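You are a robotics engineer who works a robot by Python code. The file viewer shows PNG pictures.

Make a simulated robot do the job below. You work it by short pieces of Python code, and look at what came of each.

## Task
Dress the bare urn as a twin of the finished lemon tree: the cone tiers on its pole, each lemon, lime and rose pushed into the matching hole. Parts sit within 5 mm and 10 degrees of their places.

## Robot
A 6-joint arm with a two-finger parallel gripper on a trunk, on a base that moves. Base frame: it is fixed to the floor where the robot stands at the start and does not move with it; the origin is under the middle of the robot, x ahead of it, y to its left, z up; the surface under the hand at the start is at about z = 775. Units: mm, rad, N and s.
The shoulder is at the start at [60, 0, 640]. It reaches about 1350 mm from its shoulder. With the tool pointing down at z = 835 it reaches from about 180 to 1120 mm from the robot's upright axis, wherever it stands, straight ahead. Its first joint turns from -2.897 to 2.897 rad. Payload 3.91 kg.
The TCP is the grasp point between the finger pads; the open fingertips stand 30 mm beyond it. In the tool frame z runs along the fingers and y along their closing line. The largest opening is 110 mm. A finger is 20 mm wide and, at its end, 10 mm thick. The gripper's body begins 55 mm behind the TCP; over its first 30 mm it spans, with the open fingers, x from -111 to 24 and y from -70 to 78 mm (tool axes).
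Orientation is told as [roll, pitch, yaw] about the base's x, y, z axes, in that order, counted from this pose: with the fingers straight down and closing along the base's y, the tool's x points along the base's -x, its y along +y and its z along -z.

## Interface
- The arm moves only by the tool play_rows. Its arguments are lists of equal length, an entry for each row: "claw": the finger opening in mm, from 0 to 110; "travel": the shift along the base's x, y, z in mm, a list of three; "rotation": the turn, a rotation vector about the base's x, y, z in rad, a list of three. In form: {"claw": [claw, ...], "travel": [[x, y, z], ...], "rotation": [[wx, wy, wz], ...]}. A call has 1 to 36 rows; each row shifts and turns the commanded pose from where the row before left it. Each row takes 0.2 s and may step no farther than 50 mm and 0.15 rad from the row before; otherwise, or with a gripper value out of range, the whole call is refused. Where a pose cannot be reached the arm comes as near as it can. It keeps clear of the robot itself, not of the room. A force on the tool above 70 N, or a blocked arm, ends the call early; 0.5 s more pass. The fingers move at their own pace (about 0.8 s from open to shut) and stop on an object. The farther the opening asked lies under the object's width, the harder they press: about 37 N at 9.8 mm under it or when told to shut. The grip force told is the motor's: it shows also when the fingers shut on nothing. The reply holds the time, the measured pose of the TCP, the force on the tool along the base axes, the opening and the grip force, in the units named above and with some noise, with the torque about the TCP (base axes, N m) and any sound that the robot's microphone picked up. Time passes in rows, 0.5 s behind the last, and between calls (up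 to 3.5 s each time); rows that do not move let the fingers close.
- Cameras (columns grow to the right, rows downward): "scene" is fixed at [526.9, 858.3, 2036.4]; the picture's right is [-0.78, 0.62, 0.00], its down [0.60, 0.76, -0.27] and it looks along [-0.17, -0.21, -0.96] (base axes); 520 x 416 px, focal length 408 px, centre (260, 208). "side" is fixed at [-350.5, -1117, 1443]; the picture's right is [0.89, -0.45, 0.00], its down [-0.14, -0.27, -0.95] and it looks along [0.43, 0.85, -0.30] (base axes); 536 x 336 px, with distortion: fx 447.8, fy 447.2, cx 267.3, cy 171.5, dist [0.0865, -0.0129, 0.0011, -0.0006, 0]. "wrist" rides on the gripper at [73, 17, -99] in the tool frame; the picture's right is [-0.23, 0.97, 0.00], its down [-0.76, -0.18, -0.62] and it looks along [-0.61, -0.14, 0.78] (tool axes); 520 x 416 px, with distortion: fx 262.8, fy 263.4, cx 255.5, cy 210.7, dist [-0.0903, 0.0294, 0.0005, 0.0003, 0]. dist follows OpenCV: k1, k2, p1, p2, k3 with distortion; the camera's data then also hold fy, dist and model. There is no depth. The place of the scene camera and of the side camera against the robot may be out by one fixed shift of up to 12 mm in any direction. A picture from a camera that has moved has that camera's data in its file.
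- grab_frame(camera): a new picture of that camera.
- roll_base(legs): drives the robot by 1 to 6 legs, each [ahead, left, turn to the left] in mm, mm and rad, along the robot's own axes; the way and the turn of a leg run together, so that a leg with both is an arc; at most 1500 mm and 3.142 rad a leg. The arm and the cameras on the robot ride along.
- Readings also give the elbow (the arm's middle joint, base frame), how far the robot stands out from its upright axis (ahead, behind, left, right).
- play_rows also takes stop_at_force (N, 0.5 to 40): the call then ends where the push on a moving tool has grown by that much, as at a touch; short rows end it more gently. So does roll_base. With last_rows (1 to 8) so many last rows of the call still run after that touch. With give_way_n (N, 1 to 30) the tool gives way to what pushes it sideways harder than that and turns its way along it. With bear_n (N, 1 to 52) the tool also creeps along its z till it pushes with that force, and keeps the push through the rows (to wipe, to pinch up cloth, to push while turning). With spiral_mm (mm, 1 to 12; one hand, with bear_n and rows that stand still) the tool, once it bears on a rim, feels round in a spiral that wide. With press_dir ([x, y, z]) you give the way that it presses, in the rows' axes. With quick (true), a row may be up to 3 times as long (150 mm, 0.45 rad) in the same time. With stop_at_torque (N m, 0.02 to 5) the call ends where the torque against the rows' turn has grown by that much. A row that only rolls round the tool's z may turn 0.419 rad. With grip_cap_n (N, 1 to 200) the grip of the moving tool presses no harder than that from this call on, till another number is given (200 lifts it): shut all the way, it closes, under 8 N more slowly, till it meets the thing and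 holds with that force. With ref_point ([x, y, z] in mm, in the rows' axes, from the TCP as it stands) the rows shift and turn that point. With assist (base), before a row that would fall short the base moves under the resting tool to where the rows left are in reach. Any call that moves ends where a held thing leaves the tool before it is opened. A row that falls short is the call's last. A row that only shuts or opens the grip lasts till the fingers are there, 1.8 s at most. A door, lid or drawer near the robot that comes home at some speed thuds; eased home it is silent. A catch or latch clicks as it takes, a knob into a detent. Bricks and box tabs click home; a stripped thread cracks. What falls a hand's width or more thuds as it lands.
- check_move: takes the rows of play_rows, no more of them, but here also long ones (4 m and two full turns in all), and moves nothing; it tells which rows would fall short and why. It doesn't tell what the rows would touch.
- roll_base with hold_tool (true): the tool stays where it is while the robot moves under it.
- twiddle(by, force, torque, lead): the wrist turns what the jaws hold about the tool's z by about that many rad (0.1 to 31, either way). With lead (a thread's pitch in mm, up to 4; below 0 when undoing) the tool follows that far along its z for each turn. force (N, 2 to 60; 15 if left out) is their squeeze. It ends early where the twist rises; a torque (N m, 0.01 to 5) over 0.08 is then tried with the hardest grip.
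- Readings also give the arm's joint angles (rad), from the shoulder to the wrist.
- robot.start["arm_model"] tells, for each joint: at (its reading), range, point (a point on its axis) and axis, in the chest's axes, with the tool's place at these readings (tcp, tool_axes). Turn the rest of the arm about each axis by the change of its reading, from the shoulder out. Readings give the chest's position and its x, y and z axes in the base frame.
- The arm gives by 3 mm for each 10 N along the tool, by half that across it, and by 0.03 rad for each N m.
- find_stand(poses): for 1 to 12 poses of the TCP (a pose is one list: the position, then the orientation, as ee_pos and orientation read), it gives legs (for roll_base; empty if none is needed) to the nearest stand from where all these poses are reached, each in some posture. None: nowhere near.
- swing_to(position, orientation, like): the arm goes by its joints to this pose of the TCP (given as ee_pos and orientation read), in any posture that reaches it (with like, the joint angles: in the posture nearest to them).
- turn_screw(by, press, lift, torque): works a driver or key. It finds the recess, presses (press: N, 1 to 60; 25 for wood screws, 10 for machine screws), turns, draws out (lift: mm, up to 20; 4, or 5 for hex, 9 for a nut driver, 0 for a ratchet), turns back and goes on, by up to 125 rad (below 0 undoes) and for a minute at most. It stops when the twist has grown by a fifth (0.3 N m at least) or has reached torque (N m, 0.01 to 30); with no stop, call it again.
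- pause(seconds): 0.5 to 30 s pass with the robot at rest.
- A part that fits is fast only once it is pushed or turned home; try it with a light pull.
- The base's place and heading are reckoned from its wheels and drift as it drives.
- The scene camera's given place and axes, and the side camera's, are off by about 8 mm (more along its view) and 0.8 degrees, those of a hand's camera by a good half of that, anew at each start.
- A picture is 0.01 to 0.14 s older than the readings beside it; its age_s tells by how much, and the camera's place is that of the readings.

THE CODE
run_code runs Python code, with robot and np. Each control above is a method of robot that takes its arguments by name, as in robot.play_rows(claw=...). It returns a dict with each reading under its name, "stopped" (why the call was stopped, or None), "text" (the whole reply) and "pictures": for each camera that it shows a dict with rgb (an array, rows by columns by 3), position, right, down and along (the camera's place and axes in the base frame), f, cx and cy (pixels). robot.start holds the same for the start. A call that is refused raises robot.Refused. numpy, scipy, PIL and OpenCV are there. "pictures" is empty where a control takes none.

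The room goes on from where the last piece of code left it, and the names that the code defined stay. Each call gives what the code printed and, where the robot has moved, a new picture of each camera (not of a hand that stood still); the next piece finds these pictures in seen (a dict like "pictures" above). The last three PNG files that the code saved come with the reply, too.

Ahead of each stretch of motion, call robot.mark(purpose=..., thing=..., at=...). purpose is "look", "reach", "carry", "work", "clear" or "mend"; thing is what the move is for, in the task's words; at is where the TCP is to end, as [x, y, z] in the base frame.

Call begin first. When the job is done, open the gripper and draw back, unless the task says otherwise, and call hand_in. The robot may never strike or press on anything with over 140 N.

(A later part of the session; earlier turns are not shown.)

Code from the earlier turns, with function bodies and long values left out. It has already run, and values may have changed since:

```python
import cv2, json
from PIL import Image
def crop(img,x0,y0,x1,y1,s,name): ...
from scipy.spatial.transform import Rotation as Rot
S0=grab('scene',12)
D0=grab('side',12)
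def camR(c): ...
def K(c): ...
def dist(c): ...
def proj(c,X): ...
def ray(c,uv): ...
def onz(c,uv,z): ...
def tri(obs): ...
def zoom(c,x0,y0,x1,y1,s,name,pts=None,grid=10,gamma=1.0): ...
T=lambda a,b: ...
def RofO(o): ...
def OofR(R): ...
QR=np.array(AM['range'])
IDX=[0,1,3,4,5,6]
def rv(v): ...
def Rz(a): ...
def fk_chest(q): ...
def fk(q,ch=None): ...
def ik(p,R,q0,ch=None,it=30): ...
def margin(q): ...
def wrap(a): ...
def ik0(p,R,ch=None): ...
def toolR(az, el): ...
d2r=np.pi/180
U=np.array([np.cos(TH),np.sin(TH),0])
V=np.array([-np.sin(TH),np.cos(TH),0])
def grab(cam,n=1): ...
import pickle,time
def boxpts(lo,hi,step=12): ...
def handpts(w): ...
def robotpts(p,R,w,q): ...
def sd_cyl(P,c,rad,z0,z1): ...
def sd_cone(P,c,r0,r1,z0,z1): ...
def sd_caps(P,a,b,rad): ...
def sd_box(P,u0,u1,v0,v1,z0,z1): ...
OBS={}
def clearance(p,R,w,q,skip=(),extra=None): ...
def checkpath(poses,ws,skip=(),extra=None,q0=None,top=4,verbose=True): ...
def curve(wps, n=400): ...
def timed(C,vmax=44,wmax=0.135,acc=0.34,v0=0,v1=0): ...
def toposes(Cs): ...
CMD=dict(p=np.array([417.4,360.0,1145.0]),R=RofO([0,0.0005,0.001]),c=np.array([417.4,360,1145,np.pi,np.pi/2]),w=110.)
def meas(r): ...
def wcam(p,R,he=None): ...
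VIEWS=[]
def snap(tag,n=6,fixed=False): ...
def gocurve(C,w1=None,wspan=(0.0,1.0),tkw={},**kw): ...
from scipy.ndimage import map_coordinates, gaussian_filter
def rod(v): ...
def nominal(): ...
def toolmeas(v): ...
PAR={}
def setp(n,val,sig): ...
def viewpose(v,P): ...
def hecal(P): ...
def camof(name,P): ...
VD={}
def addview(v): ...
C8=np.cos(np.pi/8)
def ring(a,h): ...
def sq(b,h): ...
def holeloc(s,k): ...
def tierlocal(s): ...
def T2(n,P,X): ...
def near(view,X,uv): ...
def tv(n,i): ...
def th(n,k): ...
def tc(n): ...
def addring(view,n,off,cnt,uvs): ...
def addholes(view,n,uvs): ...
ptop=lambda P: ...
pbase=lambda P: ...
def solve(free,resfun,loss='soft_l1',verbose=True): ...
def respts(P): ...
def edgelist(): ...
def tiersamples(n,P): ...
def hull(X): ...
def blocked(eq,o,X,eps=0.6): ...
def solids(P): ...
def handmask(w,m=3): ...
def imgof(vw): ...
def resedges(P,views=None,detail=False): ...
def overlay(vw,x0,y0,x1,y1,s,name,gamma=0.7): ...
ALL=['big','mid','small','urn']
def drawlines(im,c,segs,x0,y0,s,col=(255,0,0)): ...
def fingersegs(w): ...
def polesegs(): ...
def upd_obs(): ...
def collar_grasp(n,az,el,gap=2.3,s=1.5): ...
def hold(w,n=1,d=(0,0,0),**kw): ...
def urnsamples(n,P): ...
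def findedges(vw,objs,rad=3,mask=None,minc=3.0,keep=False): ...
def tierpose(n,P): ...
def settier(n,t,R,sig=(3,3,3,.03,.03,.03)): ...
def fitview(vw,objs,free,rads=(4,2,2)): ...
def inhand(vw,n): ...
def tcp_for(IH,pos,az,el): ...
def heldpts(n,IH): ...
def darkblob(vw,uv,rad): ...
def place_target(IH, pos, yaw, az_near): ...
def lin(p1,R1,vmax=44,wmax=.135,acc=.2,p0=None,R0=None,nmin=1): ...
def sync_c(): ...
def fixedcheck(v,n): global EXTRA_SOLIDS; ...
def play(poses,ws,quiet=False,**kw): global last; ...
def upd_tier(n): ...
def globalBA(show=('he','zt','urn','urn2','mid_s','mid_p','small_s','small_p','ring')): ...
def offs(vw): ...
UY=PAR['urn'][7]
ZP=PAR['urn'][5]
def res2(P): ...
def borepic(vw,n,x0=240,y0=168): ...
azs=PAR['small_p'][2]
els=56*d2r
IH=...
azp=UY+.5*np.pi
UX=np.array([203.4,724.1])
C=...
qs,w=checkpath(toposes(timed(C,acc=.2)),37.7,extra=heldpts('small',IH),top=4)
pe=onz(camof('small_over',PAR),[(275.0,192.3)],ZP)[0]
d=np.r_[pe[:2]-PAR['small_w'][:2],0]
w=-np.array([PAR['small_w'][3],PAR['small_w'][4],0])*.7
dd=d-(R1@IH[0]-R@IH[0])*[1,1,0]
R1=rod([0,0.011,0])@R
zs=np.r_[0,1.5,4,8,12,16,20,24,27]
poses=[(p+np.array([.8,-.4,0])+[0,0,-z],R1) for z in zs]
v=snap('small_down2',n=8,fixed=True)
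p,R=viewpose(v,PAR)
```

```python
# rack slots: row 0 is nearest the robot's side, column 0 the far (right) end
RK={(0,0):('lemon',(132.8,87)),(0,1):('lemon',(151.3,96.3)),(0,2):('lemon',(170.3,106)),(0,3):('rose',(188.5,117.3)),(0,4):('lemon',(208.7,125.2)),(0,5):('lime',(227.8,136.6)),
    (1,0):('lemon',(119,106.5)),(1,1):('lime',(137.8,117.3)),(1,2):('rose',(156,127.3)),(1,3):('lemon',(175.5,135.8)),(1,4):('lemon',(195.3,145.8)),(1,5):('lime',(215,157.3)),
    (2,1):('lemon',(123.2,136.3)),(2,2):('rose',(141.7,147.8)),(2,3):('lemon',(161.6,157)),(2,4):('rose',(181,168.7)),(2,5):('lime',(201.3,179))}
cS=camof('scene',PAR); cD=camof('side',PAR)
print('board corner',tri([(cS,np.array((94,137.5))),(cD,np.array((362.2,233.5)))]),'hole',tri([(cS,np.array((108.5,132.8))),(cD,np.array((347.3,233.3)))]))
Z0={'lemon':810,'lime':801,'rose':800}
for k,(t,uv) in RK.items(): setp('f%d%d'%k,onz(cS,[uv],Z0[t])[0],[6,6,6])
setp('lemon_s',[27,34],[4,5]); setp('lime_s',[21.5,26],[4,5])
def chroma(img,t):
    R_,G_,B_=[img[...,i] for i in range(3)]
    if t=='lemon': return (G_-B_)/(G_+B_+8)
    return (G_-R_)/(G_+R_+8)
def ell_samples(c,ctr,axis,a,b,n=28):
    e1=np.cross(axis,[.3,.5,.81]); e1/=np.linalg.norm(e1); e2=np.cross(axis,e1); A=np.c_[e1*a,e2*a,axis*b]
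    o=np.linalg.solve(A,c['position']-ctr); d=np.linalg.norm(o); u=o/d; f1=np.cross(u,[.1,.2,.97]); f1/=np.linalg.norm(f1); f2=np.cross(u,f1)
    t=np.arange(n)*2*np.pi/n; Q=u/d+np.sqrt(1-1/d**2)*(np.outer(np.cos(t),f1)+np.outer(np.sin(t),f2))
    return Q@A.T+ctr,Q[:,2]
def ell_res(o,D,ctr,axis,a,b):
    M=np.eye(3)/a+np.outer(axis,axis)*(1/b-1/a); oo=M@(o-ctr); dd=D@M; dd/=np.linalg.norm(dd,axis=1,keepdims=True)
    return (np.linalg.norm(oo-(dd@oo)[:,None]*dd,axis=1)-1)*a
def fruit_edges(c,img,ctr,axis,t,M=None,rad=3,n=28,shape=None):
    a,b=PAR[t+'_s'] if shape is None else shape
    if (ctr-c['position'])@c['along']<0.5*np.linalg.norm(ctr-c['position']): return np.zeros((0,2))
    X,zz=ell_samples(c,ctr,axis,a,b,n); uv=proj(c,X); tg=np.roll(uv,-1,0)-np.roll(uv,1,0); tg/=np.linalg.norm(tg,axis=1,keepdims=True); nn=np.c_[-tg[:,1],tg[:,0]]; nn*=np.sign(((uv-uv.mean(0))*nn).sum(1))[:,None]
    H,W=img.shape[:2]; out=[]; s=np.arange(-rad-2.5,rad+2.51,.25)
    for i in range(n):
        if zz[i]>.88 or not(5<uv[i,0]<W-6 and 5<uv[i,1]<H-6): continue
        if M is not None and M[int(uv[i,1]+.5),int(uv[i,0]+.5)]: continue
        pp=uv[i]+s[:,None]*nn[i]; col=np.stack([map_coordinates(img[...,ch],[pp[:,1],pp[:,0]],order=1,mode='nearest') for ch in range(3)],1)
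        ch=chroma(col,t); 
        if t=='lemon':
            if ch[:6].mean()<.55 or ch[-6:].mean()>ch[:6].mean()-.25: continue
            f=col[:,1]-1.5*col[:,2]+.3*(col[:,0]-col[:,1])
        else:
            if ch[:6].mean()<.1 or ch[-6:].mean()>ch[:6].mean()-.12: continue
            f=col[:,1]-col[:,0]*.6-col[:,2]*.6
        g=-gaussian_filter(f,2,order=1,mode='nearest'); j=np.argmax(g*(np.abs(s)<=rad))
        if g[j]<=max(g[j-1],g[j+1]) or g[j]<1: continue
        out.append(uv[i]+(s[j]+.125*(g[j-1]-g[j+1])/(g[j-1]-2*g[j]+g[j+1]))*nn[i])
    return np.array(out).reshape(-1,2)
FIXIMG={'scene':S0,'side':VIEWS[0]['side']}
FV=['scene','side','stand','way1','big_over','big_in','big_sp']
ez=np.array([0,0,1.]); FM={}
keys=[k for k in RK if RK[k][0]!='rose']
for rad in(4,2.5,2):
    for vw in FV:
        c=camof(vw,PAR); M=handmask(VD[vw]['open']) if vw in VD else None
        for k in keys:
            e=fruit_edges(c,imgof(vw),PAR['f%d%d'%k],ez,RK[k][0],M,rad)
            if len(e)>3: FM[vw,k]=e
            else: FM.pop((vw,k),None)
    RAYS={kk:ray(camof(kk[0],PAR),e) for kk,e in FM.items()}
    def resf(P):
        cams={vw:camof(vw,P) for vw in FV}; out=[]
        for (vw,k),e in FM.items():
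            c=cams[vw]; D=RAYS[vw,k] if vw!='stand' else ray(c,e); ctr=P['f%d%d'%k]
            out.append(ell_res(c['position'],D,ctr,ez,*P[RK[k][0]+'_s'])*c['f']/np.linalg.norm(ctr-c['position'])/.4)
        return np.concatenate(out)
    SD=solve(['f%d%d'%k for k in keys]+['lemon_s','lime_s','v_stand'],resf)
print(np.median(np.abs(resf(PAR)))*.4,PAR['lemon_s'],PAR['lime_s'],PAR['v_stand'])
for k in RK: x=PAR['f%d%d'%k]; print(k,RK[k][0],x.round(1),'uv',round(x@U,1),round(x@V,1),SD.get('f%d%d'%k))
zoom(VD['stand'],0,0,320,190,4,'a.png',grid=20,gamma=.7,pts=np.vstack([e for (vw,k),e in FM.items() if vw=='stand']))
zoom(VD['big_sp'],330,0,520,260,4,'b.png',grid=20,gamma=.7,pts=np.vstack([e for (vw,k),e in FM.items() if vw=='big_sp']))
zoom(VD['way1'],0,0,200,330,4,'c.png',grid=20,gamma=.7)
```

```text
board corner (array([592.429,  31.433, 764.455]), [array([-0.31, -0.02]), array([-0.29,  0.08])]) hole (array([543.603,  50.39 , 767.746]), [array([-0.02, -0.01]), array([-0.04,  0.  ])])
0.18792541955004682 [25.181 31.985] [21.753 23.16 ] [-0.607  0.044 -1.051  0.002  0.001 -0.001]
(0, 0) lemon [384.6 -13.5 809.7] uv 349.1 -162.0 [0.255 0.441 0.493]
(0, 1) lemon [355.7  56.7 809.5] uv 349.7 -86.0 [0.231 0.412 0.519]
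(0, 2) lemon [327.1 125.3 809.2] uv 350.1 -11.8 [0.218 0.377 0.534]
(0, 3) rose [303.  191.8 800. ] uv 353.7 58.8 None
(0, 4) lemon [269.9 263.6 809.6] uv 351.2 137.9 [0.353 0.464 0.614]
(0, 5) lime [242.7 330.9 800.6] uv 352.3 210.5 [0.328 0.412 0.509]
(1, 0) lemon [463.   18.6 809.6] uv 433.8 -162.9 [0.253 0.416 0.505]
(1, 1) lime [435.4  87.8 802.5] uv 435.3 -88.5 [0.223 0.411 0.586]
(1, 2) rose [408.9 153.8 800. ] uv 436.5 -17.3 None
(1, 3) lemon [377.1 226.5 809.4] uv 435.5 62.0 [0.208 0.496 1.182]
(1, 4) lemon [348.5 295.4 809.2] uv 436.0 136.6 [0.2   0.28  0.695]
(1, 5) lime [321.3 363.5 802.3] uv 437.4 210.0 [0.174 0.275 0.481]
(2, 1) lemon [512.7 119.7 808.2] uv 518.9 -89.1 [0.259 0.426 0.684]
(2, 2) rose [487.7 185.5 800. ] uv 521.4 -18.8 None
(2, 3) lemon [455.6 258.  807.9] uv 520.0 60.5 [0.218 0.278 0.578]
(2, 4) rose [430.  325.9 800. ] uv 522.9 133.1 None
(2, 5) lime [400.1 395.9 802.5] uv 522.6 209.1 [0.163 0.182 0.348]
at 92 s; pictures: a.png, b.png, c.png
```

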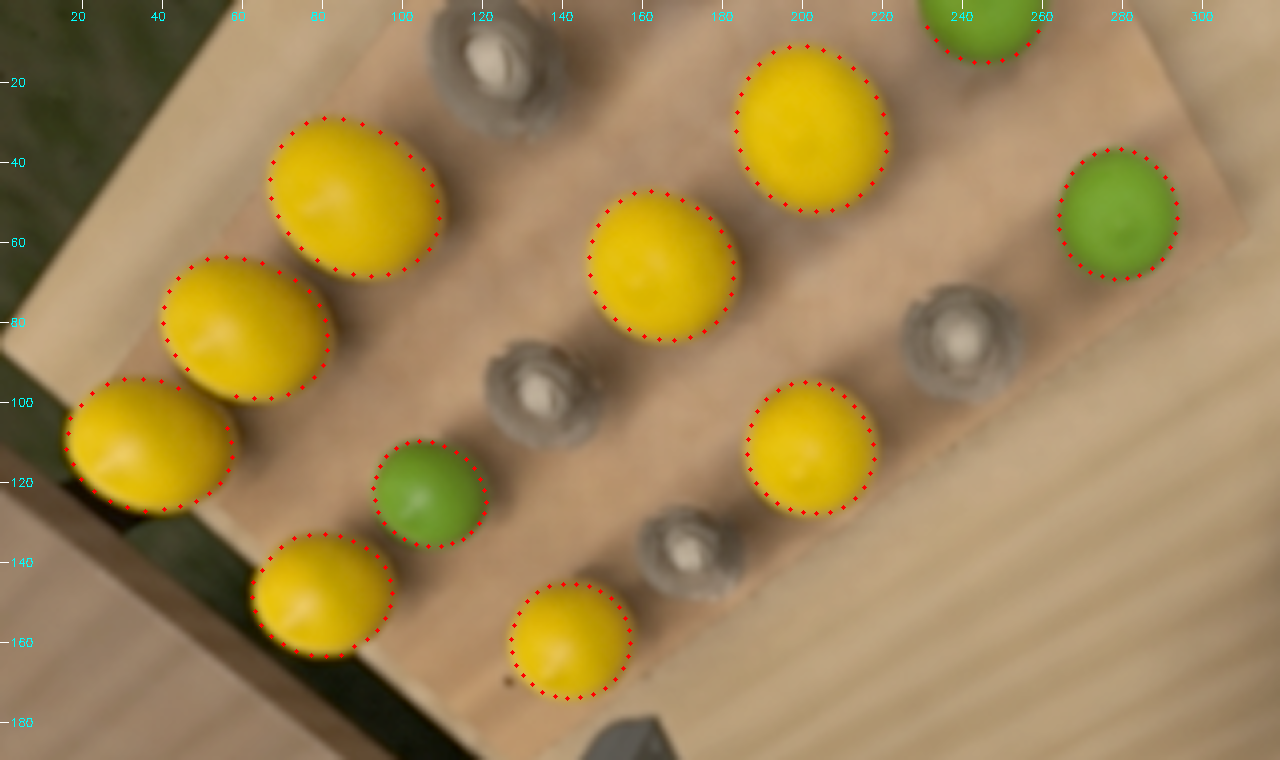

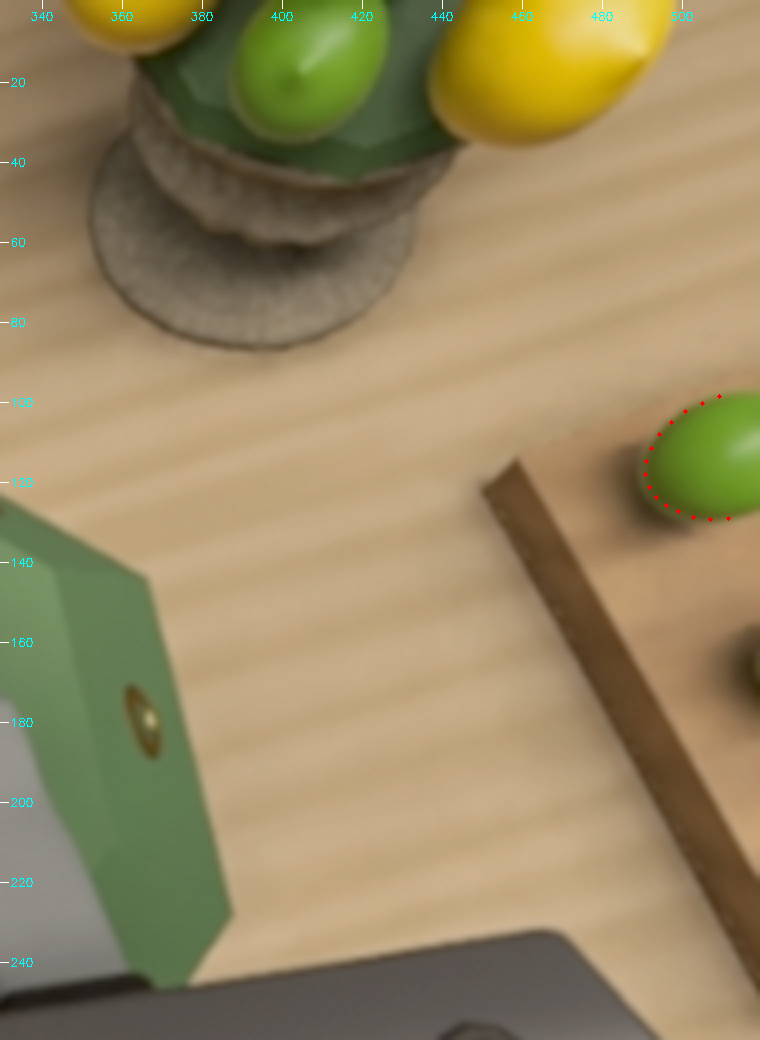

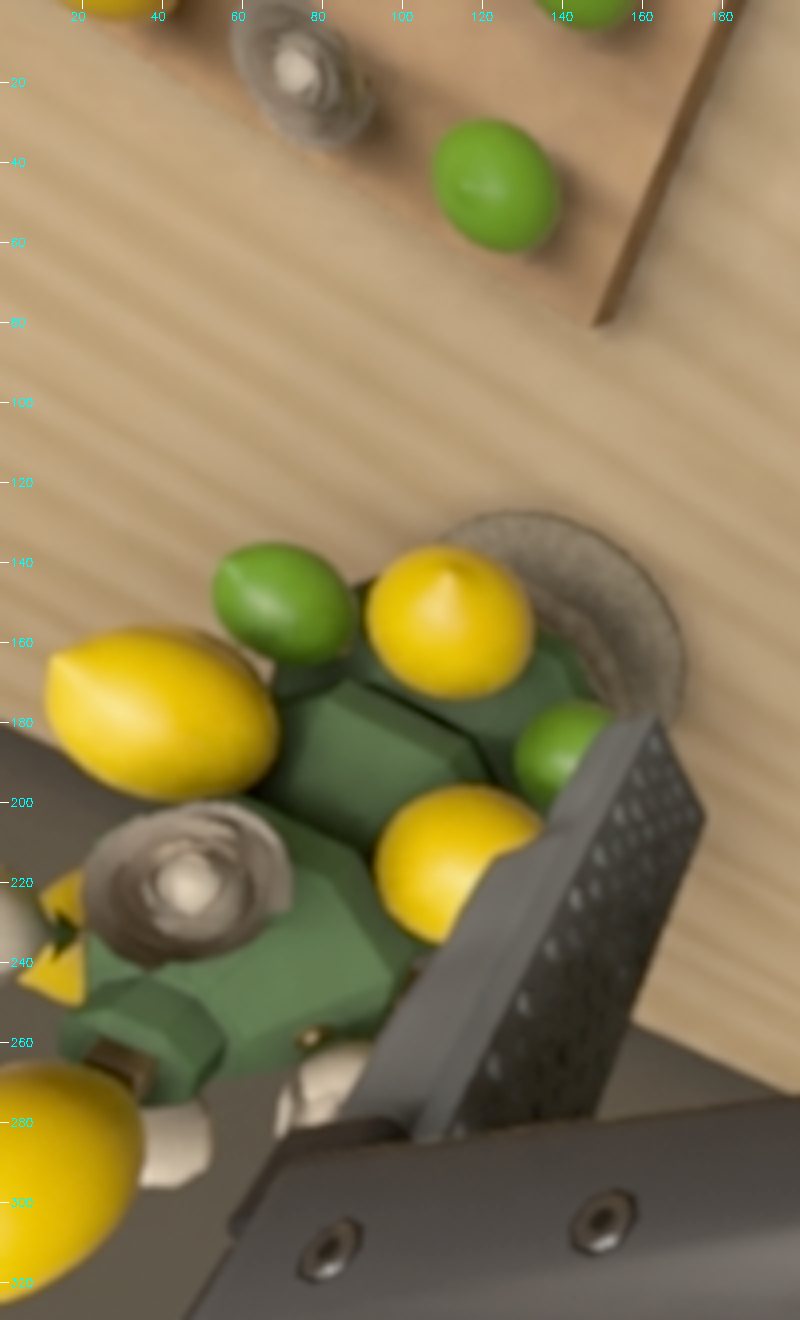

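```python
setp('mt',[565,540,17.5*d2r],[10,10,.1])
setp('g_bl',[97,906],[10,10]); setp('g_bi',[91,902],[10,10]); setp('g_ml',[78,974],[10,10]); setp('g_top',[1098],[10])
def mfruit(P):
    x,y,a=P['mt']; out=[]
    for k in range(8):
        n=np.array([np.cos(a+k*np.pi/4),np.sin(a+k*np.pi/4),0]); ax=n*np.cos(35*d2r)+ez*np.sin(35*d2r)
        g=P['g_bi' if k%2 else 'g_bl']; out.append(('lime' if k%2 else 'lemon',np.array([x,y,g[1]])+n*g[0],ax))
        if k%2: g=P['g_ml']; out.append(('lemon',np.array([x,y,g[1]])+n*g[0],ax))
    out.append(('lemon',np.array([x,y,P['g_top'][0]]),ez)); return out
print(tri([(cS,np.array((163.7,222.3))),(cD,np.array((285.7,117.2)))]))
X=tri([(cS,np.array((163.7,222.3))),(cD,np.array((285.7,117.2)))])[0]; setp('mt',[X[0],X[1],17.5*d2r],[10,10,.1]); setp('g_top',[X[2]],[10])
MV=['scene','side','stand','way1','big_over','big_in','big_sp','big_side']
for rad in(4,3,2,2):
    MM={}
    for vw in MV:
        c=camof(vw,PAR); M=handmask(VD[vw]['open']) if vw in VD else None
        for i,(t,ctr,ax) in enumerate(mfruit(PAR)):
            e=fruit_edges(c,imgof(vw),ctr,ax,t,M,rad)
            if len(e)>5: MM[vw,i]=(c,e,ray(c,e))
    def resm(P):
        F=mfruit(P); out=[]
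        for (vw,i),(c,e,D) in MM.items():
            t,ctr,ax=F[i]; out.append(ell_res(c['position'],D,ctr,ax,*P[t+'_s'])*c['f']/np.linalg.norm(ctr-c['position'])/.4)
        return np.concatenate(out)
    SD=solve(['mt','g_bl','g_bi','g_ml','g_top'],resm)
for n in SD: print(n,PAR[n],SD[n])
print(np.median(np.abs(resm(PAR)))*.4,'yaw',PAR['mt'][2]/d2r)
for g,n,z0 in(('g_bl','big',849),('g_bi','big',849),('g_ml','mid',917)):
    h,N=holeloc(PAR[n+'_s'],0); d=PAR[g]-[h[0],h[2]+z0]; print(g,'hole',h,'normal el',np.degrees(np.arcsin(N[2])),'dist',np.linalg.norm(d),'el',np.degrees(np.arctan2(d[1],d[0])))
print('top above pole',PAR['g_top'][0]-ZP)
def drawfruit(im,c,F,x0,y0,s):
    for t,ctr,ax in F:
        uv=proj(c,ell_samples(c,ctr,ax,*PAR[t+'_s'],40)[0])
        if np.abs(uv).max()<2000: cv2.polylines(im,[(((uv-[x0,y0]+.5)*s-.5)*16).astype(np.int32)],True,(255,0,0) if t=='lemon' else (0,0,255),1,cv2.LINE_AA,4)
im=zoom(S0,125,185,230,290,8,None,gamma=.8); drawfruit(im,cS,mfruit(PAR),125,185,8)
im2=zoom(D0,245,100,330,205,8,None,gamma=.7); drawfruit(im2,cD,mfruit(PAR),245,100,8); Image.fromarray(np.hstack([im,im2])).save('a.png')
im=zoom(VD['stand'],310,70,520,300,4,None,gamma=.7); drawfruit(im,camof('stand',PAR),mfruit(PAR),310,70,4); Image.fromarray(im).save('b.png')
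```

```text
(array([ 564.802,  542.2  , 1099.869]), [array([-0.42,  0.05]), array([-0.25,  0.05])])
mt [566.104 542.456   0.386] [0.104 0.073 0.001]
g_bl [ 90.976 904.206] [0.109 0.172]
g_bi [ 84.556 899.362] [0.143 0.234]
g_ml [ 72.863 971.612] [0.163 0.198]
g_top [1095.99] [0.342]
0.31116916822749685 yaw 22.13491885395481
g_bl hole [61.988  0.    33.683] normal el 34.61707877602267 dist 36.105210106855395 el 36.59232582894851
g_bi hole [61.988  0.    33.683] normal el 34.61707877602267 dist 28.062260040514733 el 36.46506896679851
g_ml hole [43.823  0.    32.921] normal el 34.7019458759787 dist 36.24659728589989 el 36.75787213358971
top above pole 36.157429524725785
at 92 s; pictures: a.png, b.png
```

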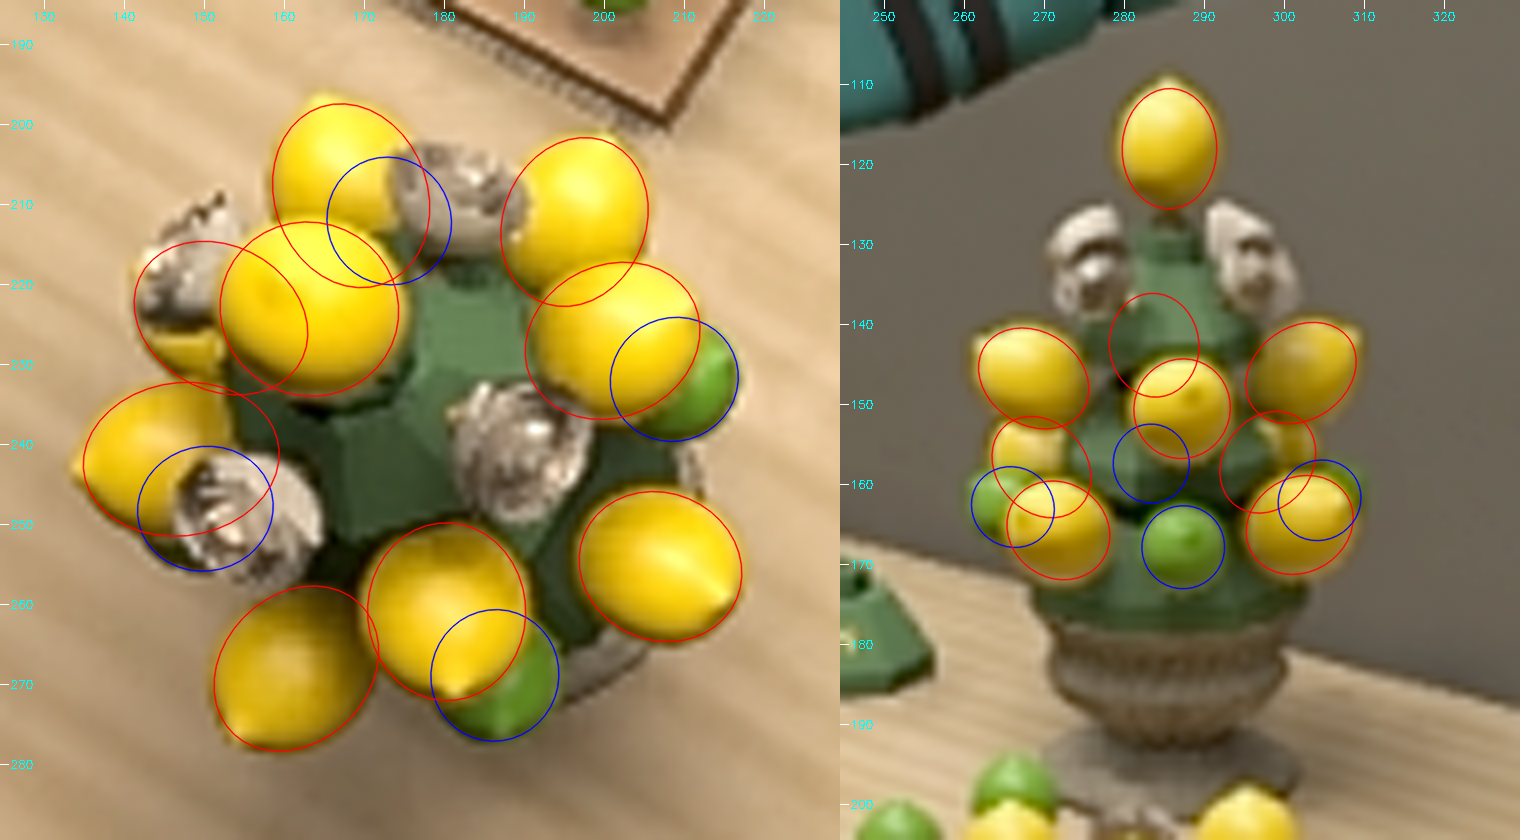

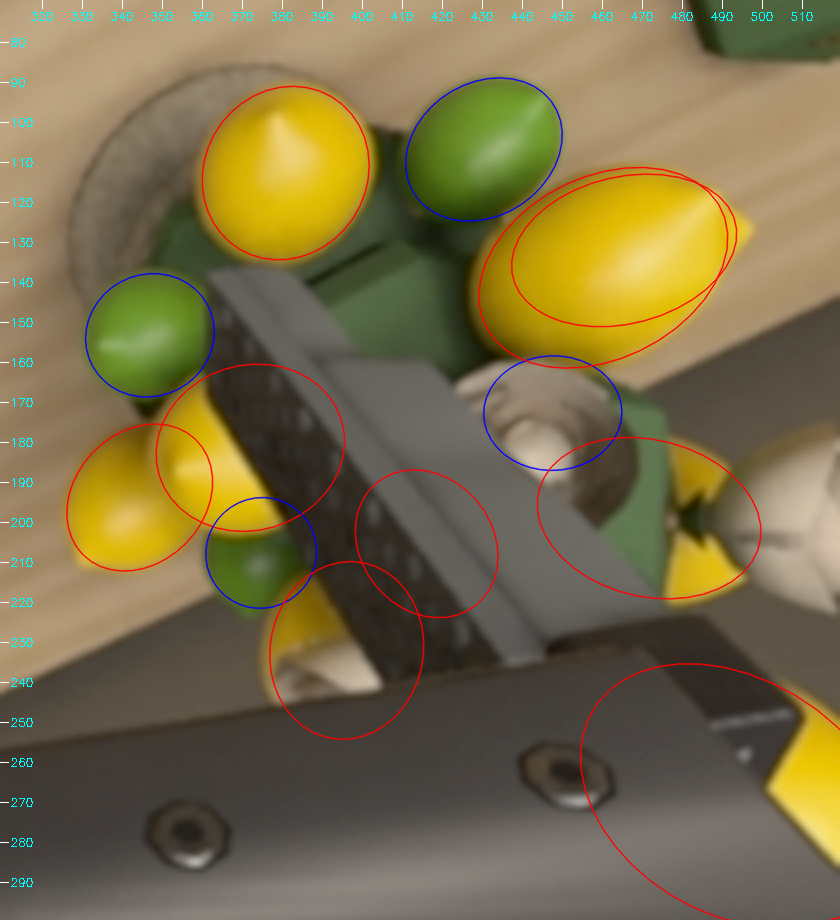

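```python
ax=[np.arange(-140,121,4.),np.arange(-100,101,4.),np.arange(-180,-39,4.)]
G=np.stack(np.meshgrid(*ax,indexing='ij'),-1).reshape(-1,3); votes=np.zeros(len(G),int)
vs=[v for v in VIEWS if 'scene' in v]
bg={k:np.median([v[k]['f32'] for v in vs]+[(S0 if k=='scene' else D0)['f32']],0) for k in('scene','side')}
for v in vs:
    p,R=viewpose(v,PAR) if 'tm' in v else v['ee']
    for k,c,b0 in(('scene',cS,S0),('side',cD,D0)):
        im=v[k]['f32']; 
        def same(b):
            ratio=(im+6)/(b+6); return (np.ptp(ratio,axis=2)<.09)&(ratio.mean(2)>.72)&(ratio.mean(2)<1.2)
        free=same(b0['f32'])
        uv=proj(c,G@R.T+p).round().astype(int); ok=(uv[:,0]>=0)&(uv[:,1]>=0)&(uv[:,0]<im.shape[1])&(uv[:,1]<im.shape[0])
        votes[ok]+=free[uv[ok,1],uv[ok,0]]
occ=(votes<=2).reshape([len(a) for a in ax])
import matplotlib; matplotlib.use('Agg'); import matplotlib.pyplot as plt
f,A=plt.subplots(1,3,figsize=(18,6))
A[0].imshow(occ.sum(1).T,extent=[-142,122,-38,-182]); A[0].set_title('x-z'); A[1].imshow(occ[:, :, :].sum(2).T,extent=[-142,122,102,-102]); A[1].set_title('x-y'); A[2].imshow(occ[:22].sum(0).T,extent=[-102,102,-38,-182]); A[2].set_title('y-z, x<-55')
for a in A: a.grid(alpha=.4)
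plt.tight_layout(); plt.savefig('a.png',dpi=80); plt.close()
```

```text
Traceback (most recent call last):
  File "code49", line 16, in <module>
    import matplotlib; matplotlib.use('Agg'); import matplotlib.pyplot as plt
    ^^^^^^^^^^^^^^^^^
ModuleNotFoundError: No module named 'matplotlib'
at 92 s; pictures: none, as the robot has not moved
```

```python
def panel(M,a,b):
    im=cv2.applyColorMap((255*M.T/max(M.max(),1)).astype(np.uint8),cv2.COLORMAP_VIRIDIS)[...,::-1]; im=cv2.resize(im,None,fx=10,fy=10,interpolation=cv2.INTER_NEAREST).copy()
    for i,x in enumerate(a):
        if x%20==0: cv2.line(im,(i*10+5,0),(i*10+5,im.shape[0]),(120,120,120),1); cv2.putText(im,str(int(x)),(i*10-8,12),0,.4,(255,255,255))
    for i,x in enumerate(b):
        if x%20==0: cv2.line(im,(0,i*10+5),(im.shape[1],i*10+5),(120,120,120),1); cv2.putText(im,str(int(x)),(0,i*10+8),0,.4,(255,255,255))
    out=np.zeros((520,670,3),np.uint8); out[:im.shape[0],:im.shape[1]]=im; return out
Image.fromarray(np.vstack([np.hstack([panel(occ.sum(1),ax[0],ax[2]),panel(occ.sum(2),ax[0],ax[1])]),np.hstack([panel(occ[:22].sum(0),ax[1],ax[2]),panel(occ[47:].sum(0),ax[1],ax[2])])])).save('a.png')
```

```text
at 92 s; pictures: a.png
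```

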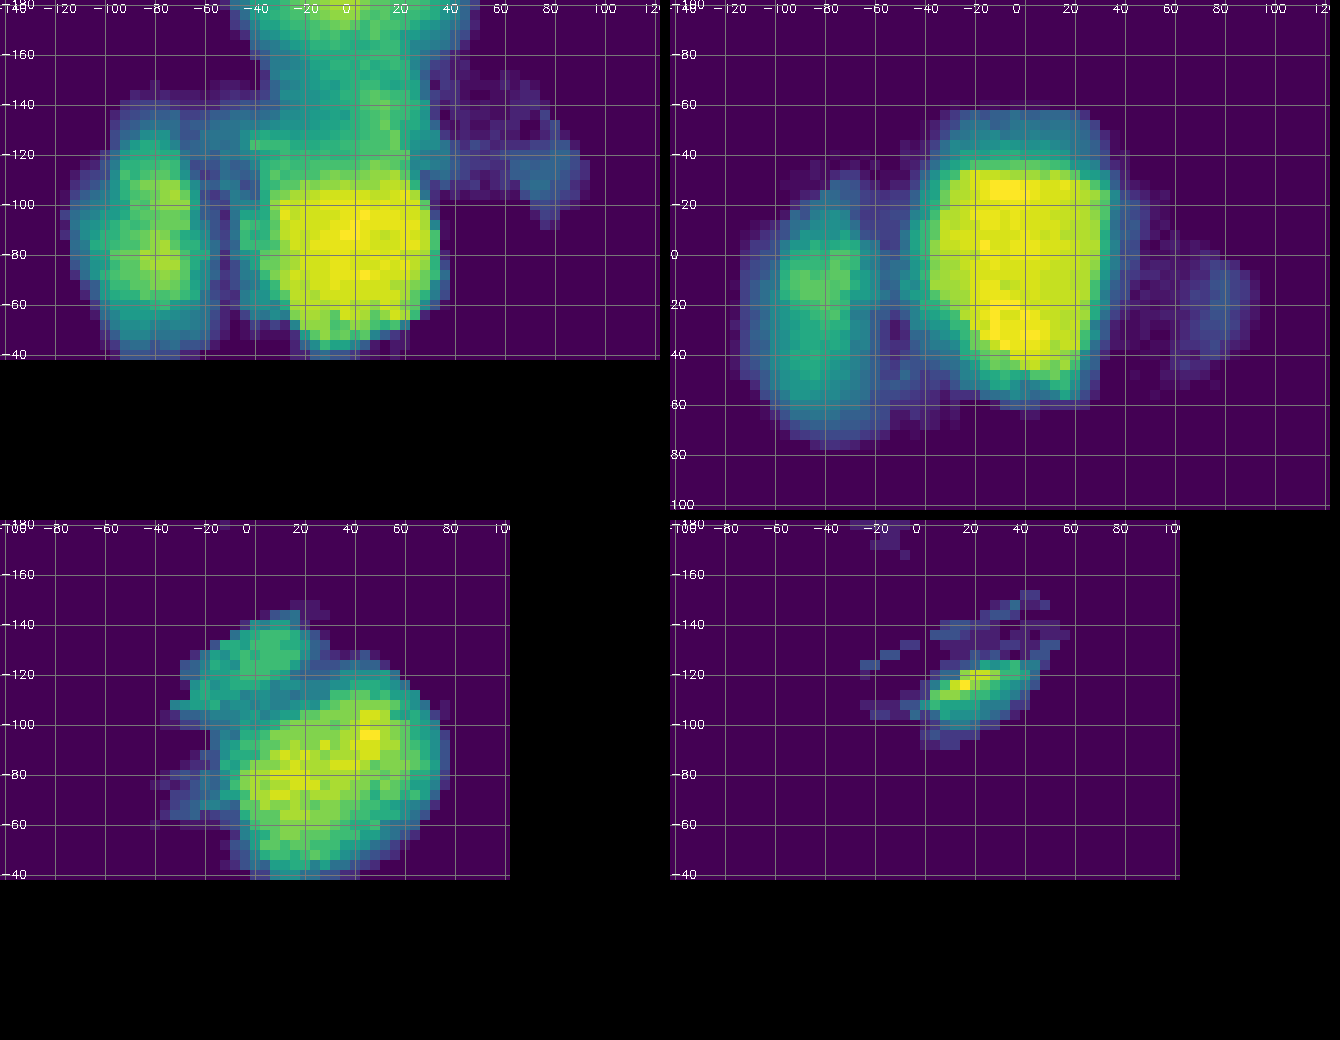

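```python
from scipy.ndimage import binary_erosion
o2=occ&(G[:,0].reshape(occ.shape)<-50)&(G[:,2].reshape(occ.shape)<=-52)&(G[:,0].reshape(occ.shape)>=-112)
from scipy.ndimage import binary_opening
o2=binary_opening(o2,np.ones((2,2,2))); surf=G[(o2&~binary_erosion(o2)).ravel()]
def fps(P,n):
    I=[0]; d=np.linalg.norm(P-P[0],axis=1)
    for i in range(n-1): I.append(int(d.argmax())); d=np.minimum(d,np.linalg.norm(P-P[I[-1]],axis=1))
    return P[I]
_box=fps(surf,90); _body=fps(boxpts([-24,-66,-105],[24,66,-55],8),90)
SH=np.array([-114.5,387.7,640.0]); L1=594.6; L2=548.2; KINK=np.arctan2(118.8,np.hypot(535.3,29.2))-np.arcsin(.1332)
def toolRs(az,el):
    z=np.stack([np.cos(az)*np.cos(el),np.sin(az)*np.cos(el),-np.sin(el)],-1); x=np.stack([np.cos(az)*np.sin(el),np.sin(az)*np.sin(el),np.cos(el)],-1)
    return np.stack([x,np.cross(z,x),z],-1)
def aik(p,R):
    z=R[...,2]; wc=p-205*z; w=wc-SH; az=np.arctan2(w[:,1],w[:,0]); r=np.hypot(w[:,0],w[:,1]); d=np.hypot(r,w[:,2])
    e1=np.arctan2(w[:,2],r)+np.arccos(np.clip((L1**2+d*d-L2**2)/(2*L1*d),-1,1)); h=np.c_[np.cos(az),np.sin(az),0*az]; s=np.c_[-np.sin(az),np.cos(az),0*az]
    E=SH+L1*(h*np.cos(e1)[:,None]+ez*np.sin(e1)[:,None]); ph=np.arctan2(wc[:,2]-E[:,2],((wc-E)*h).sum(1)); pa=ph-KINK
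    f=h*np.cos(pa)[:,None]+ez*np.sin(pa)[:,None]; a6=np.cross(f,z); q6=np.arctan2(np.linalg.norm(a6,axis=1),(f*z).sum(1)); a6/=np.linalg.norm(a6,axis=1,keepdims=True)
    q5=np.arctan2((np.cross(s,a6)*f).sum(1),(s*a6).sum(1)); q7=np.arctan2((np.cross(a6,R[...,1])*z).sum(1),(a6*R[...,1]).sum(1))
    q=np.c_[-az,np.pi/2-e1-.075,0*az,e1-ph+.163,q5,q6,q7]
    return q,E,wc-f*371.9,wc,a6
for v in VIEWS[::6]: print(aik(v['ee'][0][None],v['ee'][1][None])[0][0]-v['q'])
# ---- world state
TZ={'big':849.0,'mid':917.0,'small':985.0}; EL=35*d2r
def holeworld(n,k,P=None):
    P=P or PAR; t,R=tierpose(n,P); h,N=holeloc(P[n+'_s'],k); a=k*np.pi/4
    return t+R@h,R@np.array([np.cos(a)*np.cos(EL),np.sin(a)*np.cos(EL),np.sin(EL)])
for n in TZ: settier(n,np.array([*UX,TZ[n]]),Rz(UY),sig=(.5,.5,1,.003,.003,.02))
g=np.array([[k[0],k[1],1] for k in keys]); A_=np.linalg.lstsq(g,np.array([PAR['f%d%d'%k][:2] for k in keys]),rcond=None)[0]; print(A_,np.abs(g@A_-np.array([PAR['f%d%d'%k][:2] for k in keys])).max())
ZC={'lemon':809.3,'lime':801.5,'rose':800.}
RACK={k:(RK[k][0],np.r_[np.array([k[0],k[1],1])@A_,ZC[RK[k][0]]]) for k in RK}
PLACED={}
def fruit_obs(t,c,ax):
    if t=='lemon': return [(sd_caps,(c-ax*7,c+ax*8,25.5)),(sd_caps,(c,c+ax*33,4))]
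    if t=='lime': return [(sd_caps,(c-ax*1.5,c+ax*2,22)),(sd_caps,(c,c+ax*24,3))]
    return [(sd_caps,(c-ax*2,c+ax*0,23))]
def tree_obs(xy):
    L=[(sd_cyl,(xy,78,735,849)),(sd_cyl,(xy,21,849,1053)),(sd_cyl,(xy,11,1053,1060))]
    for n in TZ:
        s=PAR[n+'_s']; L+=[(sd_cone,(xy,s[0]/C8,s[2]/C8,TZ[n]+s[1],TZ[n]+s[3])),(sd_cyl,(xy,s[0]/C8,TZ[n],TZ[n]+s[1]))]
    return L
GL=np.array([-200,-220,700.]); GS=5.; GN=(200,260,140); TR=90.
def stamp(F,f,a,lo=None,hi=None):
    if f is sd_caps: lo=np.minimum(a[0],a[1])-a[2]; hi=np.maximum(a[0],a[1])+a[2]
    elif f is sd_cyl: lo=np.r_[a[0]-a[1],a[2]]; hi=np.r_[a[0]+a[1],a[3]]
    elif f is sd_cone: lo=np.r_[a[0]-a[1],a[3]]; hi=np.r_[a[0]+a[1],a[4]]
    else: lo=np.array([-999,-999,a[4]]); hi=np.array([2000,2000,a[5]])
    i0=np.clip(np.floor((lo-TR-GL)/GS),0,GN).astype(int); i1=np.clip(np.ceil((hi+TR-GL)/GS)+1,0,GN).astype(int)
    X=np.stack(np.meshgrid(*[GL[j]+GS*np.arange(i0[j],i1[j]) for j in range(3)],indexing='ij'),-1); sl=tuple(slice(i0[j],i1[j]) for j in range(3))
    F[sl]=np.minimum(F[sl],f(X.reshape(-1,3),*a).reshape(X.shape[:3]))
t0=time.time(); F0=np.full(GN,TR,np.float32)
STATIC=[(sd_box,(262,970,-240,1040,705,739.5)),(sd_box,(265,970,-1400,-255,705,778)),(sd_box,(310,565,-207,255,735,767.5))]+tree_obs(PAR['mt'][:2].copy())
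for t,c,a in mfruit(PAR): STATIC+=fruit_obs(t,c,a)
for k in(0,2,4,6):
    a=PAR['mt'][2]+k*np.pi/4; n=np.array([np.cos(a),np.sin(a),0]); c=np.r_[PAR['mt'][:2],1019]+n*36+(n*np.cos(EL)+ez*np.sin(EL))*30; STATIC.append((sd_caps,(c,c,27)))
for f,a in STATIC: stamp(F0,f,a)
def dyn_obs(skip=()):
    L=tree_obs(UX)
    for k,(t,c) in RACK.items():
        if k not in skip: L+=fruit_obs(t,c,ez)
    for k,(t,c,a) in PLACED.items():
        if k not in skip: L+=fruit_obs(t,c,a)
    return L
def field(skip=()):
    F=F0.copy()
    for f,a in dyn_obs(skip): stamp(F,f,a)
    return F
FLD=field(); print(time.time()-t0)
def handset(w):
    H=handpts(w); names=[]; P=[]; rad=[]
    for k,(x,r_) in H.items(): names+=[k]*len(x); P.append(x); rad+=[r_]*len(x)
    return names,np.vstack(P),np.array(rad,float)
def evalpath(Cs,w,F,held=None,detail=False):
    p=Cs[:,:3]; R=toolRs(Cs[:,3],Cs[:,4]); q,E,K_,wc,a6=aik(p,R); names,P,rad=handset(w); names=list(names)
    if held is not None: P=np.vstack([P,held[0]]); rad=np.r_[rad,held[1]]; names+=['held']*len(held[1])
    X=p[:,None]+np.einsum('nij,kj->nki',R,P); t=np.linspace(0,1,9)[None,:,None]; t4=np.linspace(0,1,4)[None,:,None]
    X=np.concatenate([X,wc[:,None]+a6[:,None]*np.array([-20,0,20.])[None,:,None],K_[:,None]*(1-t)+wc[:,None]*t,E[:,None]*(1-t4)+K_[:,None]*t4,SH+(E[:,None]-SH)*(.15+.85*t)],1)
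    rad=np.r_[rad,[54]*3,[50]*9,[72,64,58,54],[68]*9]; names+=['wrist']*3+['fore']*13+['upper']*9
    d=map_coordinates(F,((X-GL)/GS).reshape(-1,3).T,order=1,mode='constant',cval=TR).reshape(X.shape[:2]); d=np.where(d>=TR-1,TR+60,d)-rad
    q[:,6]=np.unwrap(q[:,6]); mg=np.minimum(q-QR[:,0],QR[:,1]-q)[:,IDX].min(1)
    if detail: return d,np.array(names),q,mg
    return d.min(1),q,mg
TILT=20*d2r; GZ={'lemon':20.,'lime':20.,'rose':20.}; WID={'lemon':50.4,'lime':43.5,'rose':43.}; SEAT={'lemon':36.2,'lime':28.1,'rose':30.}
def ins_c(n,k,t,back=0,tilt=None):
    h,a=holeworld(n,k); az=np.arctan2(-a[1],-a[0]); az=50*d2r+(az-50*d2r)%(2*np.pi); el=EL+(TILT if tilt is None else tilt)
    return np.r_[h+a*(SEAT[t]+back)-toolR(az,el)[:,2]*GZ[t],az,el]
for n,ks,ts in(('big',(5,6,7,0,1,2,3,4),None),('mid',(3,1,7,5),'lemon'),('small',(6,0,2,4),'rose')):
    for k in ks:
        t=ts or('lime' if k%2 else 'lemon'); Cs=np.array([ins_c(n,k,t,b) for b in(0,20,42)])
        d,names,q,mg=evalpath(Cs,WID[t]+8,FLD,detail=True)
        print(n,k,t,round(Cs[0,3]/d2r),'m',mg.round(2),'q',q[2,3:].round(2),{nm:int(d[:,names==nm].min()) for nm in set(names) if d[:,names==nm].min()<35})
```

```text
[-0.002  0.007 -0.    -0.    -0.    -0.003  0.002]
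[-0.002  0.01   0.    -0.003 -0.006 -0.001  0.008]
[-0.002  0.014  0.    -0.007  0.002  0.    -0.001]
[-0.003  0.005  0.     0.002 -0.    -0.001  0.002]
[-0.002  0.005  0.     0.001 -0.    -0.001 -0.001]
[[ 78.61   31.931]
 [-28.42   68.99 ]
 [384.254 -12.961]] 1.0602280206198884
2.6112279891967773
big 5 lime 57 m [0.19 0.19 0.2 ] q [2.37 0.29 0.88 2.62] {np.str_('finger'): 15}
big 6 lemon 102 m [0.34 0.36 0.38] q [2.19 0.63 1.34 1.42] {np.str_('finger'): 23}
big 7 lime 147 m [0.43 0.4  0.37] q [1.91 0.48 1.64 0.87] {np.str_('box'): 16, np.str_('finger'): 15}
big 0 lemon 192 m [0.2  0.17 0.14] q [1.67 0.23 1.86 0.39] {np.str_('finger'): 23}
big 1 lime 237 m [0.16 0.13 0.1 ] q [ 1.63 -0.07  1.9  -0.12] {np.str_('finger'): 14}
big 2 lemon 282 m [0.29 0.26 0.23] q [ 1.76 -0.36  1.78 -0.62] {np.str_('finger'): 23}
big 3 lime 327 m [0.46 0.49 0.51] q [ 2.05 -0.57  1.5  -1.11] {np.str_('finger'): 15}
big 4 lemon 372 m [0.25 0.26 0.27] q [ 2.3  -0.6   1.15 -1.83] {np.str_('finger'): 23}
mid 3 lemon 327 m [0.48 0.44 0.4 ] q [ 1.94 -0.58  1.6  -1.21] {np.str_('finger'): 20}
mid 1 lemon 237 m [ 0.04  0.01 -0.02] q [ 1.54 -0.08  2.03 -0.14] {np.str_('finger'): 20}
mid 7 lemon 147 m [0.32 0.29 0.26] q [1.81 0.5  1.75 0.95] {np.str_('finger'): 20}
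mid 5 lemon 57 m [0.28 0.3  0.32] q [2.23 0.25 0.99 2.69] {np.str_('finger'): 20}
small 6 rose 102 m [0.57 0.56 0.51] q [1.95 0.61 1.49 1.64] {np.str_('finger'): 20}
small 0 rose 192 m [-0.02 -0.04 -0.07] q [1.51 0.26 2.08 0.47] {np.str_('finger'): 20}
small 2 rose 282 m [0.08 0.05 0.02] q [ 1.59 -0.4   1.98 -0.74] {np.str_('finger'): 20}
small 4 rose 372 m [0.5  0.51 0.53] q [ 2.04 -0.54  1.29 -2.05] {np.str_('finger'): 20}
at 92 s; pictures: none, as the robot has not moved
```

```python
from functools import lru_cache
from scipy.special import comb
_hs=handset
@lru_cache(None)
def _hsc(w): return _hs(w)
def handset(w): return _hsc(round(float(w)))
def bez(Pc,n):
    t=np.linspace(0,1,n)[:,None]; m=len(Pc)-1; return sum(comb(m,i)*t**i*(1-t)**(m-i)*Pc[i] for i in range(m+1))
SC=np.array([45,45,45,.14,.14])
def build(A,dA,lA,B,dB,lB,x,n=26,ns=3):
    dA5=np.r_[dA,0,0]; dB5=np.r_[dB,0,0]; A1=A+dA5*lA; B1=B+dB5*lB
    kA=45*np.exp(x[0]*.5); kB=45*np.exp(x[1]*.5); A2=A1+dA5*kA; B2=B1+dB5*kB
    V1=A2+(B2-A2)/3+x[2:7]*SC; V2=A2+(B2-A2)*2/3+x[7:12]*SC
    return np.vstack([np.linspace(A,A1,ns+1)[:-1],bez([A1,A2,V1,V2,B2,B1],n),np.linspace(B1,B,ns+1)[1:]])
def plan(A,dA,lA,B,dB,lB,w,F,held=None,iters=45,seed=0,want=30,x0=None):
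    rng=np.random.default_rng(seed); ns=3
    C=build(A,dA,lA,B,dB,lB,np.zeros(12)); d,q,mg=evalpath(C,w,F,held); dA1=d[ns]; dB1=d[-ns-1]; mreq=min(.12,mg[ns]-.005,mg[-ns-1]-.005)
    def cost(x):
        C=build(A,dA,lA,B,dB,lB,x,n=30); d,q,mg=evalpath(C,w,F,held); D=np.diff(C,axis=0)/SC
        L=np.hypot(np.linalg.norm(D[:,:3],axis=1),.0); Wn=np.linalg.norm(D[:,3:],axis=1); seg=(L**4+Wn**4)**.25
        s=np.r_[0,np.cumsum(L*45)]; need=np.minimum(want,np.minimum(dA1-.5+.22*np.abs(s-s[ns]),dB1-.5+.22*np.abs(s-s[-ns-1])))
        pen=np.maximum(need-d,0)[ns:-ns]; T_=D/np.maximum(np.linalg.norm(D,axis=1,keepdims=True),1e-6); bend=(np.diff(T_,axis=0)**2).sum(1)/(seg[1:]+seg[:-1]+.05)
        return seg.sum()+.25*(L.sum()+Wn.sum())+.35*pen.sum()+.03*(pen**2).sum()+200*np.maximum(mreq-mg,0).sum()+30*np.maximum(.35-q[:,5],0).sum()+2.5*bend.sum()+.6*np.abs(np.diff(q[:,[4,6]],axis=0)).sum()
    mu=np.zeros(12) if x0 is None else x0.copy(); sg=np.r_[.8,.8,np.full(10,1.6)]; best=(cost(mu),mu)
    for z in(2,4,6):
        x=np.zeros(12); x[[4,9]]=z; c=cost(x)
        if c<best[0]: best=(c,x)
    mu=best[1].copy(); Cv=np.diag(sg**2)
    for it in range(iters):
        Xs=rng.multivariate_normal(mu,Cv,24); cs=np.array([cost(x) for x in Xs]); I=np.argsort(cs)[:6]
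        if cs[I[0]]<best[0]: best=(cs[I[0]],Xs[I[0]])
        wt=np.log(6.5)-np.log(np.arange(1,7)); wt/=wt.sum(); Y=Xs[I]-mu; Cv=.78*Cv+.22*(Y.T*wt)@Y; mu=mu+wt@Y
    return best
def timed2(C,vA=1.,nA=0,vB=1.,nB=0,acc=.3,lat=.33,vmax=46,wmax=.14):
    Rs=Rot.from_matrix(toolRs(C[:,3],C[:,4])); dp=np.diff(C[:,:3],axis=0)
    ds=np.maximum(np.linalg.norm(dp,axis=1)/vmax,(Rs[1:]*Rs[:-1].inv()).magnitude()/wmax)+1e-9
    Tn=np.diff(C,axis=0)/SC/ds[:,None]; k=np.r_[0,np.linalg.norm(np.diff(Tn,axis=0),axis=1)/((ds[1:]+ds[:-1])/2),0]; k=gaussian_filter(k,3)
    v=np.minimum(1,np.sqrt(lat/np.maximum(k,1e-6))); v[:nA+1]=np.minimum(v[:nA+1],vA); v[len(v)-nB-1:]=np.minimum(v[len(v)-nB-1:],vB); v[0]=v[-1]=.02
    for i in range(1,len(v)): v[i]=min(v[i],np.sqrt(v[i-1]**2+2*acc*ds[i-1]))
    for i in range(len(v)-2,-1,-1): v[i]=min(v[i],np.sqrt(v[i+1]**2+2*acc*.6*ds[i]))
    t=np.r_[0,np.cumsum(ds/((v[1:]+v[:-1])/2))]; n=max(1,int(np.ceil(t[-1]))); tt=np.linspace(0,t[-1],n+1)[1:]
    return np.stack([np.interp(tt,t,C[:,j]) for j in range(5)],1)
def report(Cs,w,F,held=None):
    d,names,q,mg=evalpath(Cs,w,F,held,True)
    print('rows',len(Cs),'clear',[f'{int(x.min())}{names[x.argmin()][:2]}' for x in d],'margin %.2f'%mg.min(),'q6min %.2f'%q[:,5].min(),'q7 %.2f..%.2f'%(q[0,6],q[-1,6]))
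    return d.min(1),mg
def rack_c(k,az,tilt,up=0):
    t,c=RACK[k]; el=np.pi/2+tilt; return np.r_[c-toolR(az,el)[:,2]*GZ[t]+ez*up,az,el]
A=CMD['c'].copy(); k=(0,5); TILT=22*d2r
for azr in(60,75,90,102):
    B=rack_c(k,azr*d2r,TILT,55); t0=time.time(); c,x=plan(A,ez,22,B,ez,5,58,FLD,iters=25)
    Cs=timed2(build(A,ez,22,B,ez,5,x,300,20),.5,20); print(azr,round(c,1),round(time.time()-t0,1)); report(Cs,58,FLD)
```

```text
60 21.5 3.7
rows 18 clear ['7fi', '16fi', '31fi', '48fi', '66fi', '78fo', '78fo', '78fo', '78fo', '78fo', '78fo', '78fo', '78fo', '78fo', '56fi', '38fi', '28fi', '25fi'] margin 0.33 q6min 1.35 q7 1.86..2.22
75 20.8 3.6
rows 18 clear ['7fi', '16fi', '31fi', '50fi', '70fi', '78fo', '78fo', '78fo', '78fo', '78fo', '78fo', '78fo', '78fo', '78fo', '58fi', '41fi', '31fi', '27fi'] margin 0.30 q6min 1.35 q7 1.86..2.01
90 20.4 3.5
rows 18 clear ['7fi', '16fi', '33fi', '51fi', '67fi', '78fo', '78fo', '78fo', '78fo', '78fo', '78fo', '78fo', '78fo', '78fo', '58fi', '41fi', '31fi', '27fi'] margin 0.27 q6min 1.28 q7 1.86..1.78
102 20.5 3.1
rows 18 clear ['7fi', '16fi', '32fi', '49fi', '65fi', '78fo', '78fo', '78fo', '78fo', '78fo', '78fo', '78fo', '78fo', '78fo', '58fi', '41fi', '31fi', '27fi'] margin 0.25 q6min 1.21 q7 1.86..1.58
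at 92 s; pictures: none, as the robot has not moved
```

```python
def runpath(Cs,ws,**kw):
    r=play(toposes(Cs),ws,**kw); CMD['c']=Cs[-1].copy(); sync_c(); return r
B=rack_c(k,67*d2r,TILT,55); c,x=plan(A,ez,22,B,ez,5,58,FLD,iters=35)
Cs=timed2(build(A,ez,22,B,ez,5,x,300,20),.5,20); d,mg=report(Cs,58,FLD)
robot.mark(purpose='clear',thing='small cone tier',at=[float(x) for x in A[:3]+ez*40])
hold(58,1)
robot.mark(purpose='reach',thing='lime',at=[float(x) for x in rack_c(k,67*d2r,TILT)[:3]])
runpath(Cs,58)
v=snap('pre1',n=8,fixed=True); addview(v)
im=zoom(v,0,0,520,300,3,None,grid=20,gamma=.7); drawfruit(im,camof('pre1',PAR),[(t,c,ez) for t,c in RACK.values() if t!='rose' and np.linalg.norm(c-v['position'])<330],0,0,3); Image.fromarray(im).save('a.png')
```

```text
rows 18 clear ['7fi', '15fi', '31fi', '47fi', '63fi', '77fi', '78fo', '78fo', '78fo', '78fo', '78fo', '78fo', '78fo', '78fo', '57fi', '40fi', '31fi', '27fi'] margin 0.32 q6min 1.35 q7 1.86..2.12
t 92.5 pos [ 204.9  720.9 1072.7] d [-0.5  0.2 -0.1] drot [-2.  1.  1.] F [0.1, 0.5, 0.2] M [-0.04, 0.02, -0.01] open 58.0 0.0 ['mean force: [0.83, 0.27, 0.36]']
t 97.1 pos [243.6 338.  875.5] d [-1.5 -0.9  0.5] drot [2. 0. 2.] F [0.0, 0.3, 0.6] M [0.03, 0.0, -0.01] open 58.0 0.1 []
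at 97 s; pictures: scene, wrist, side, a.png
```

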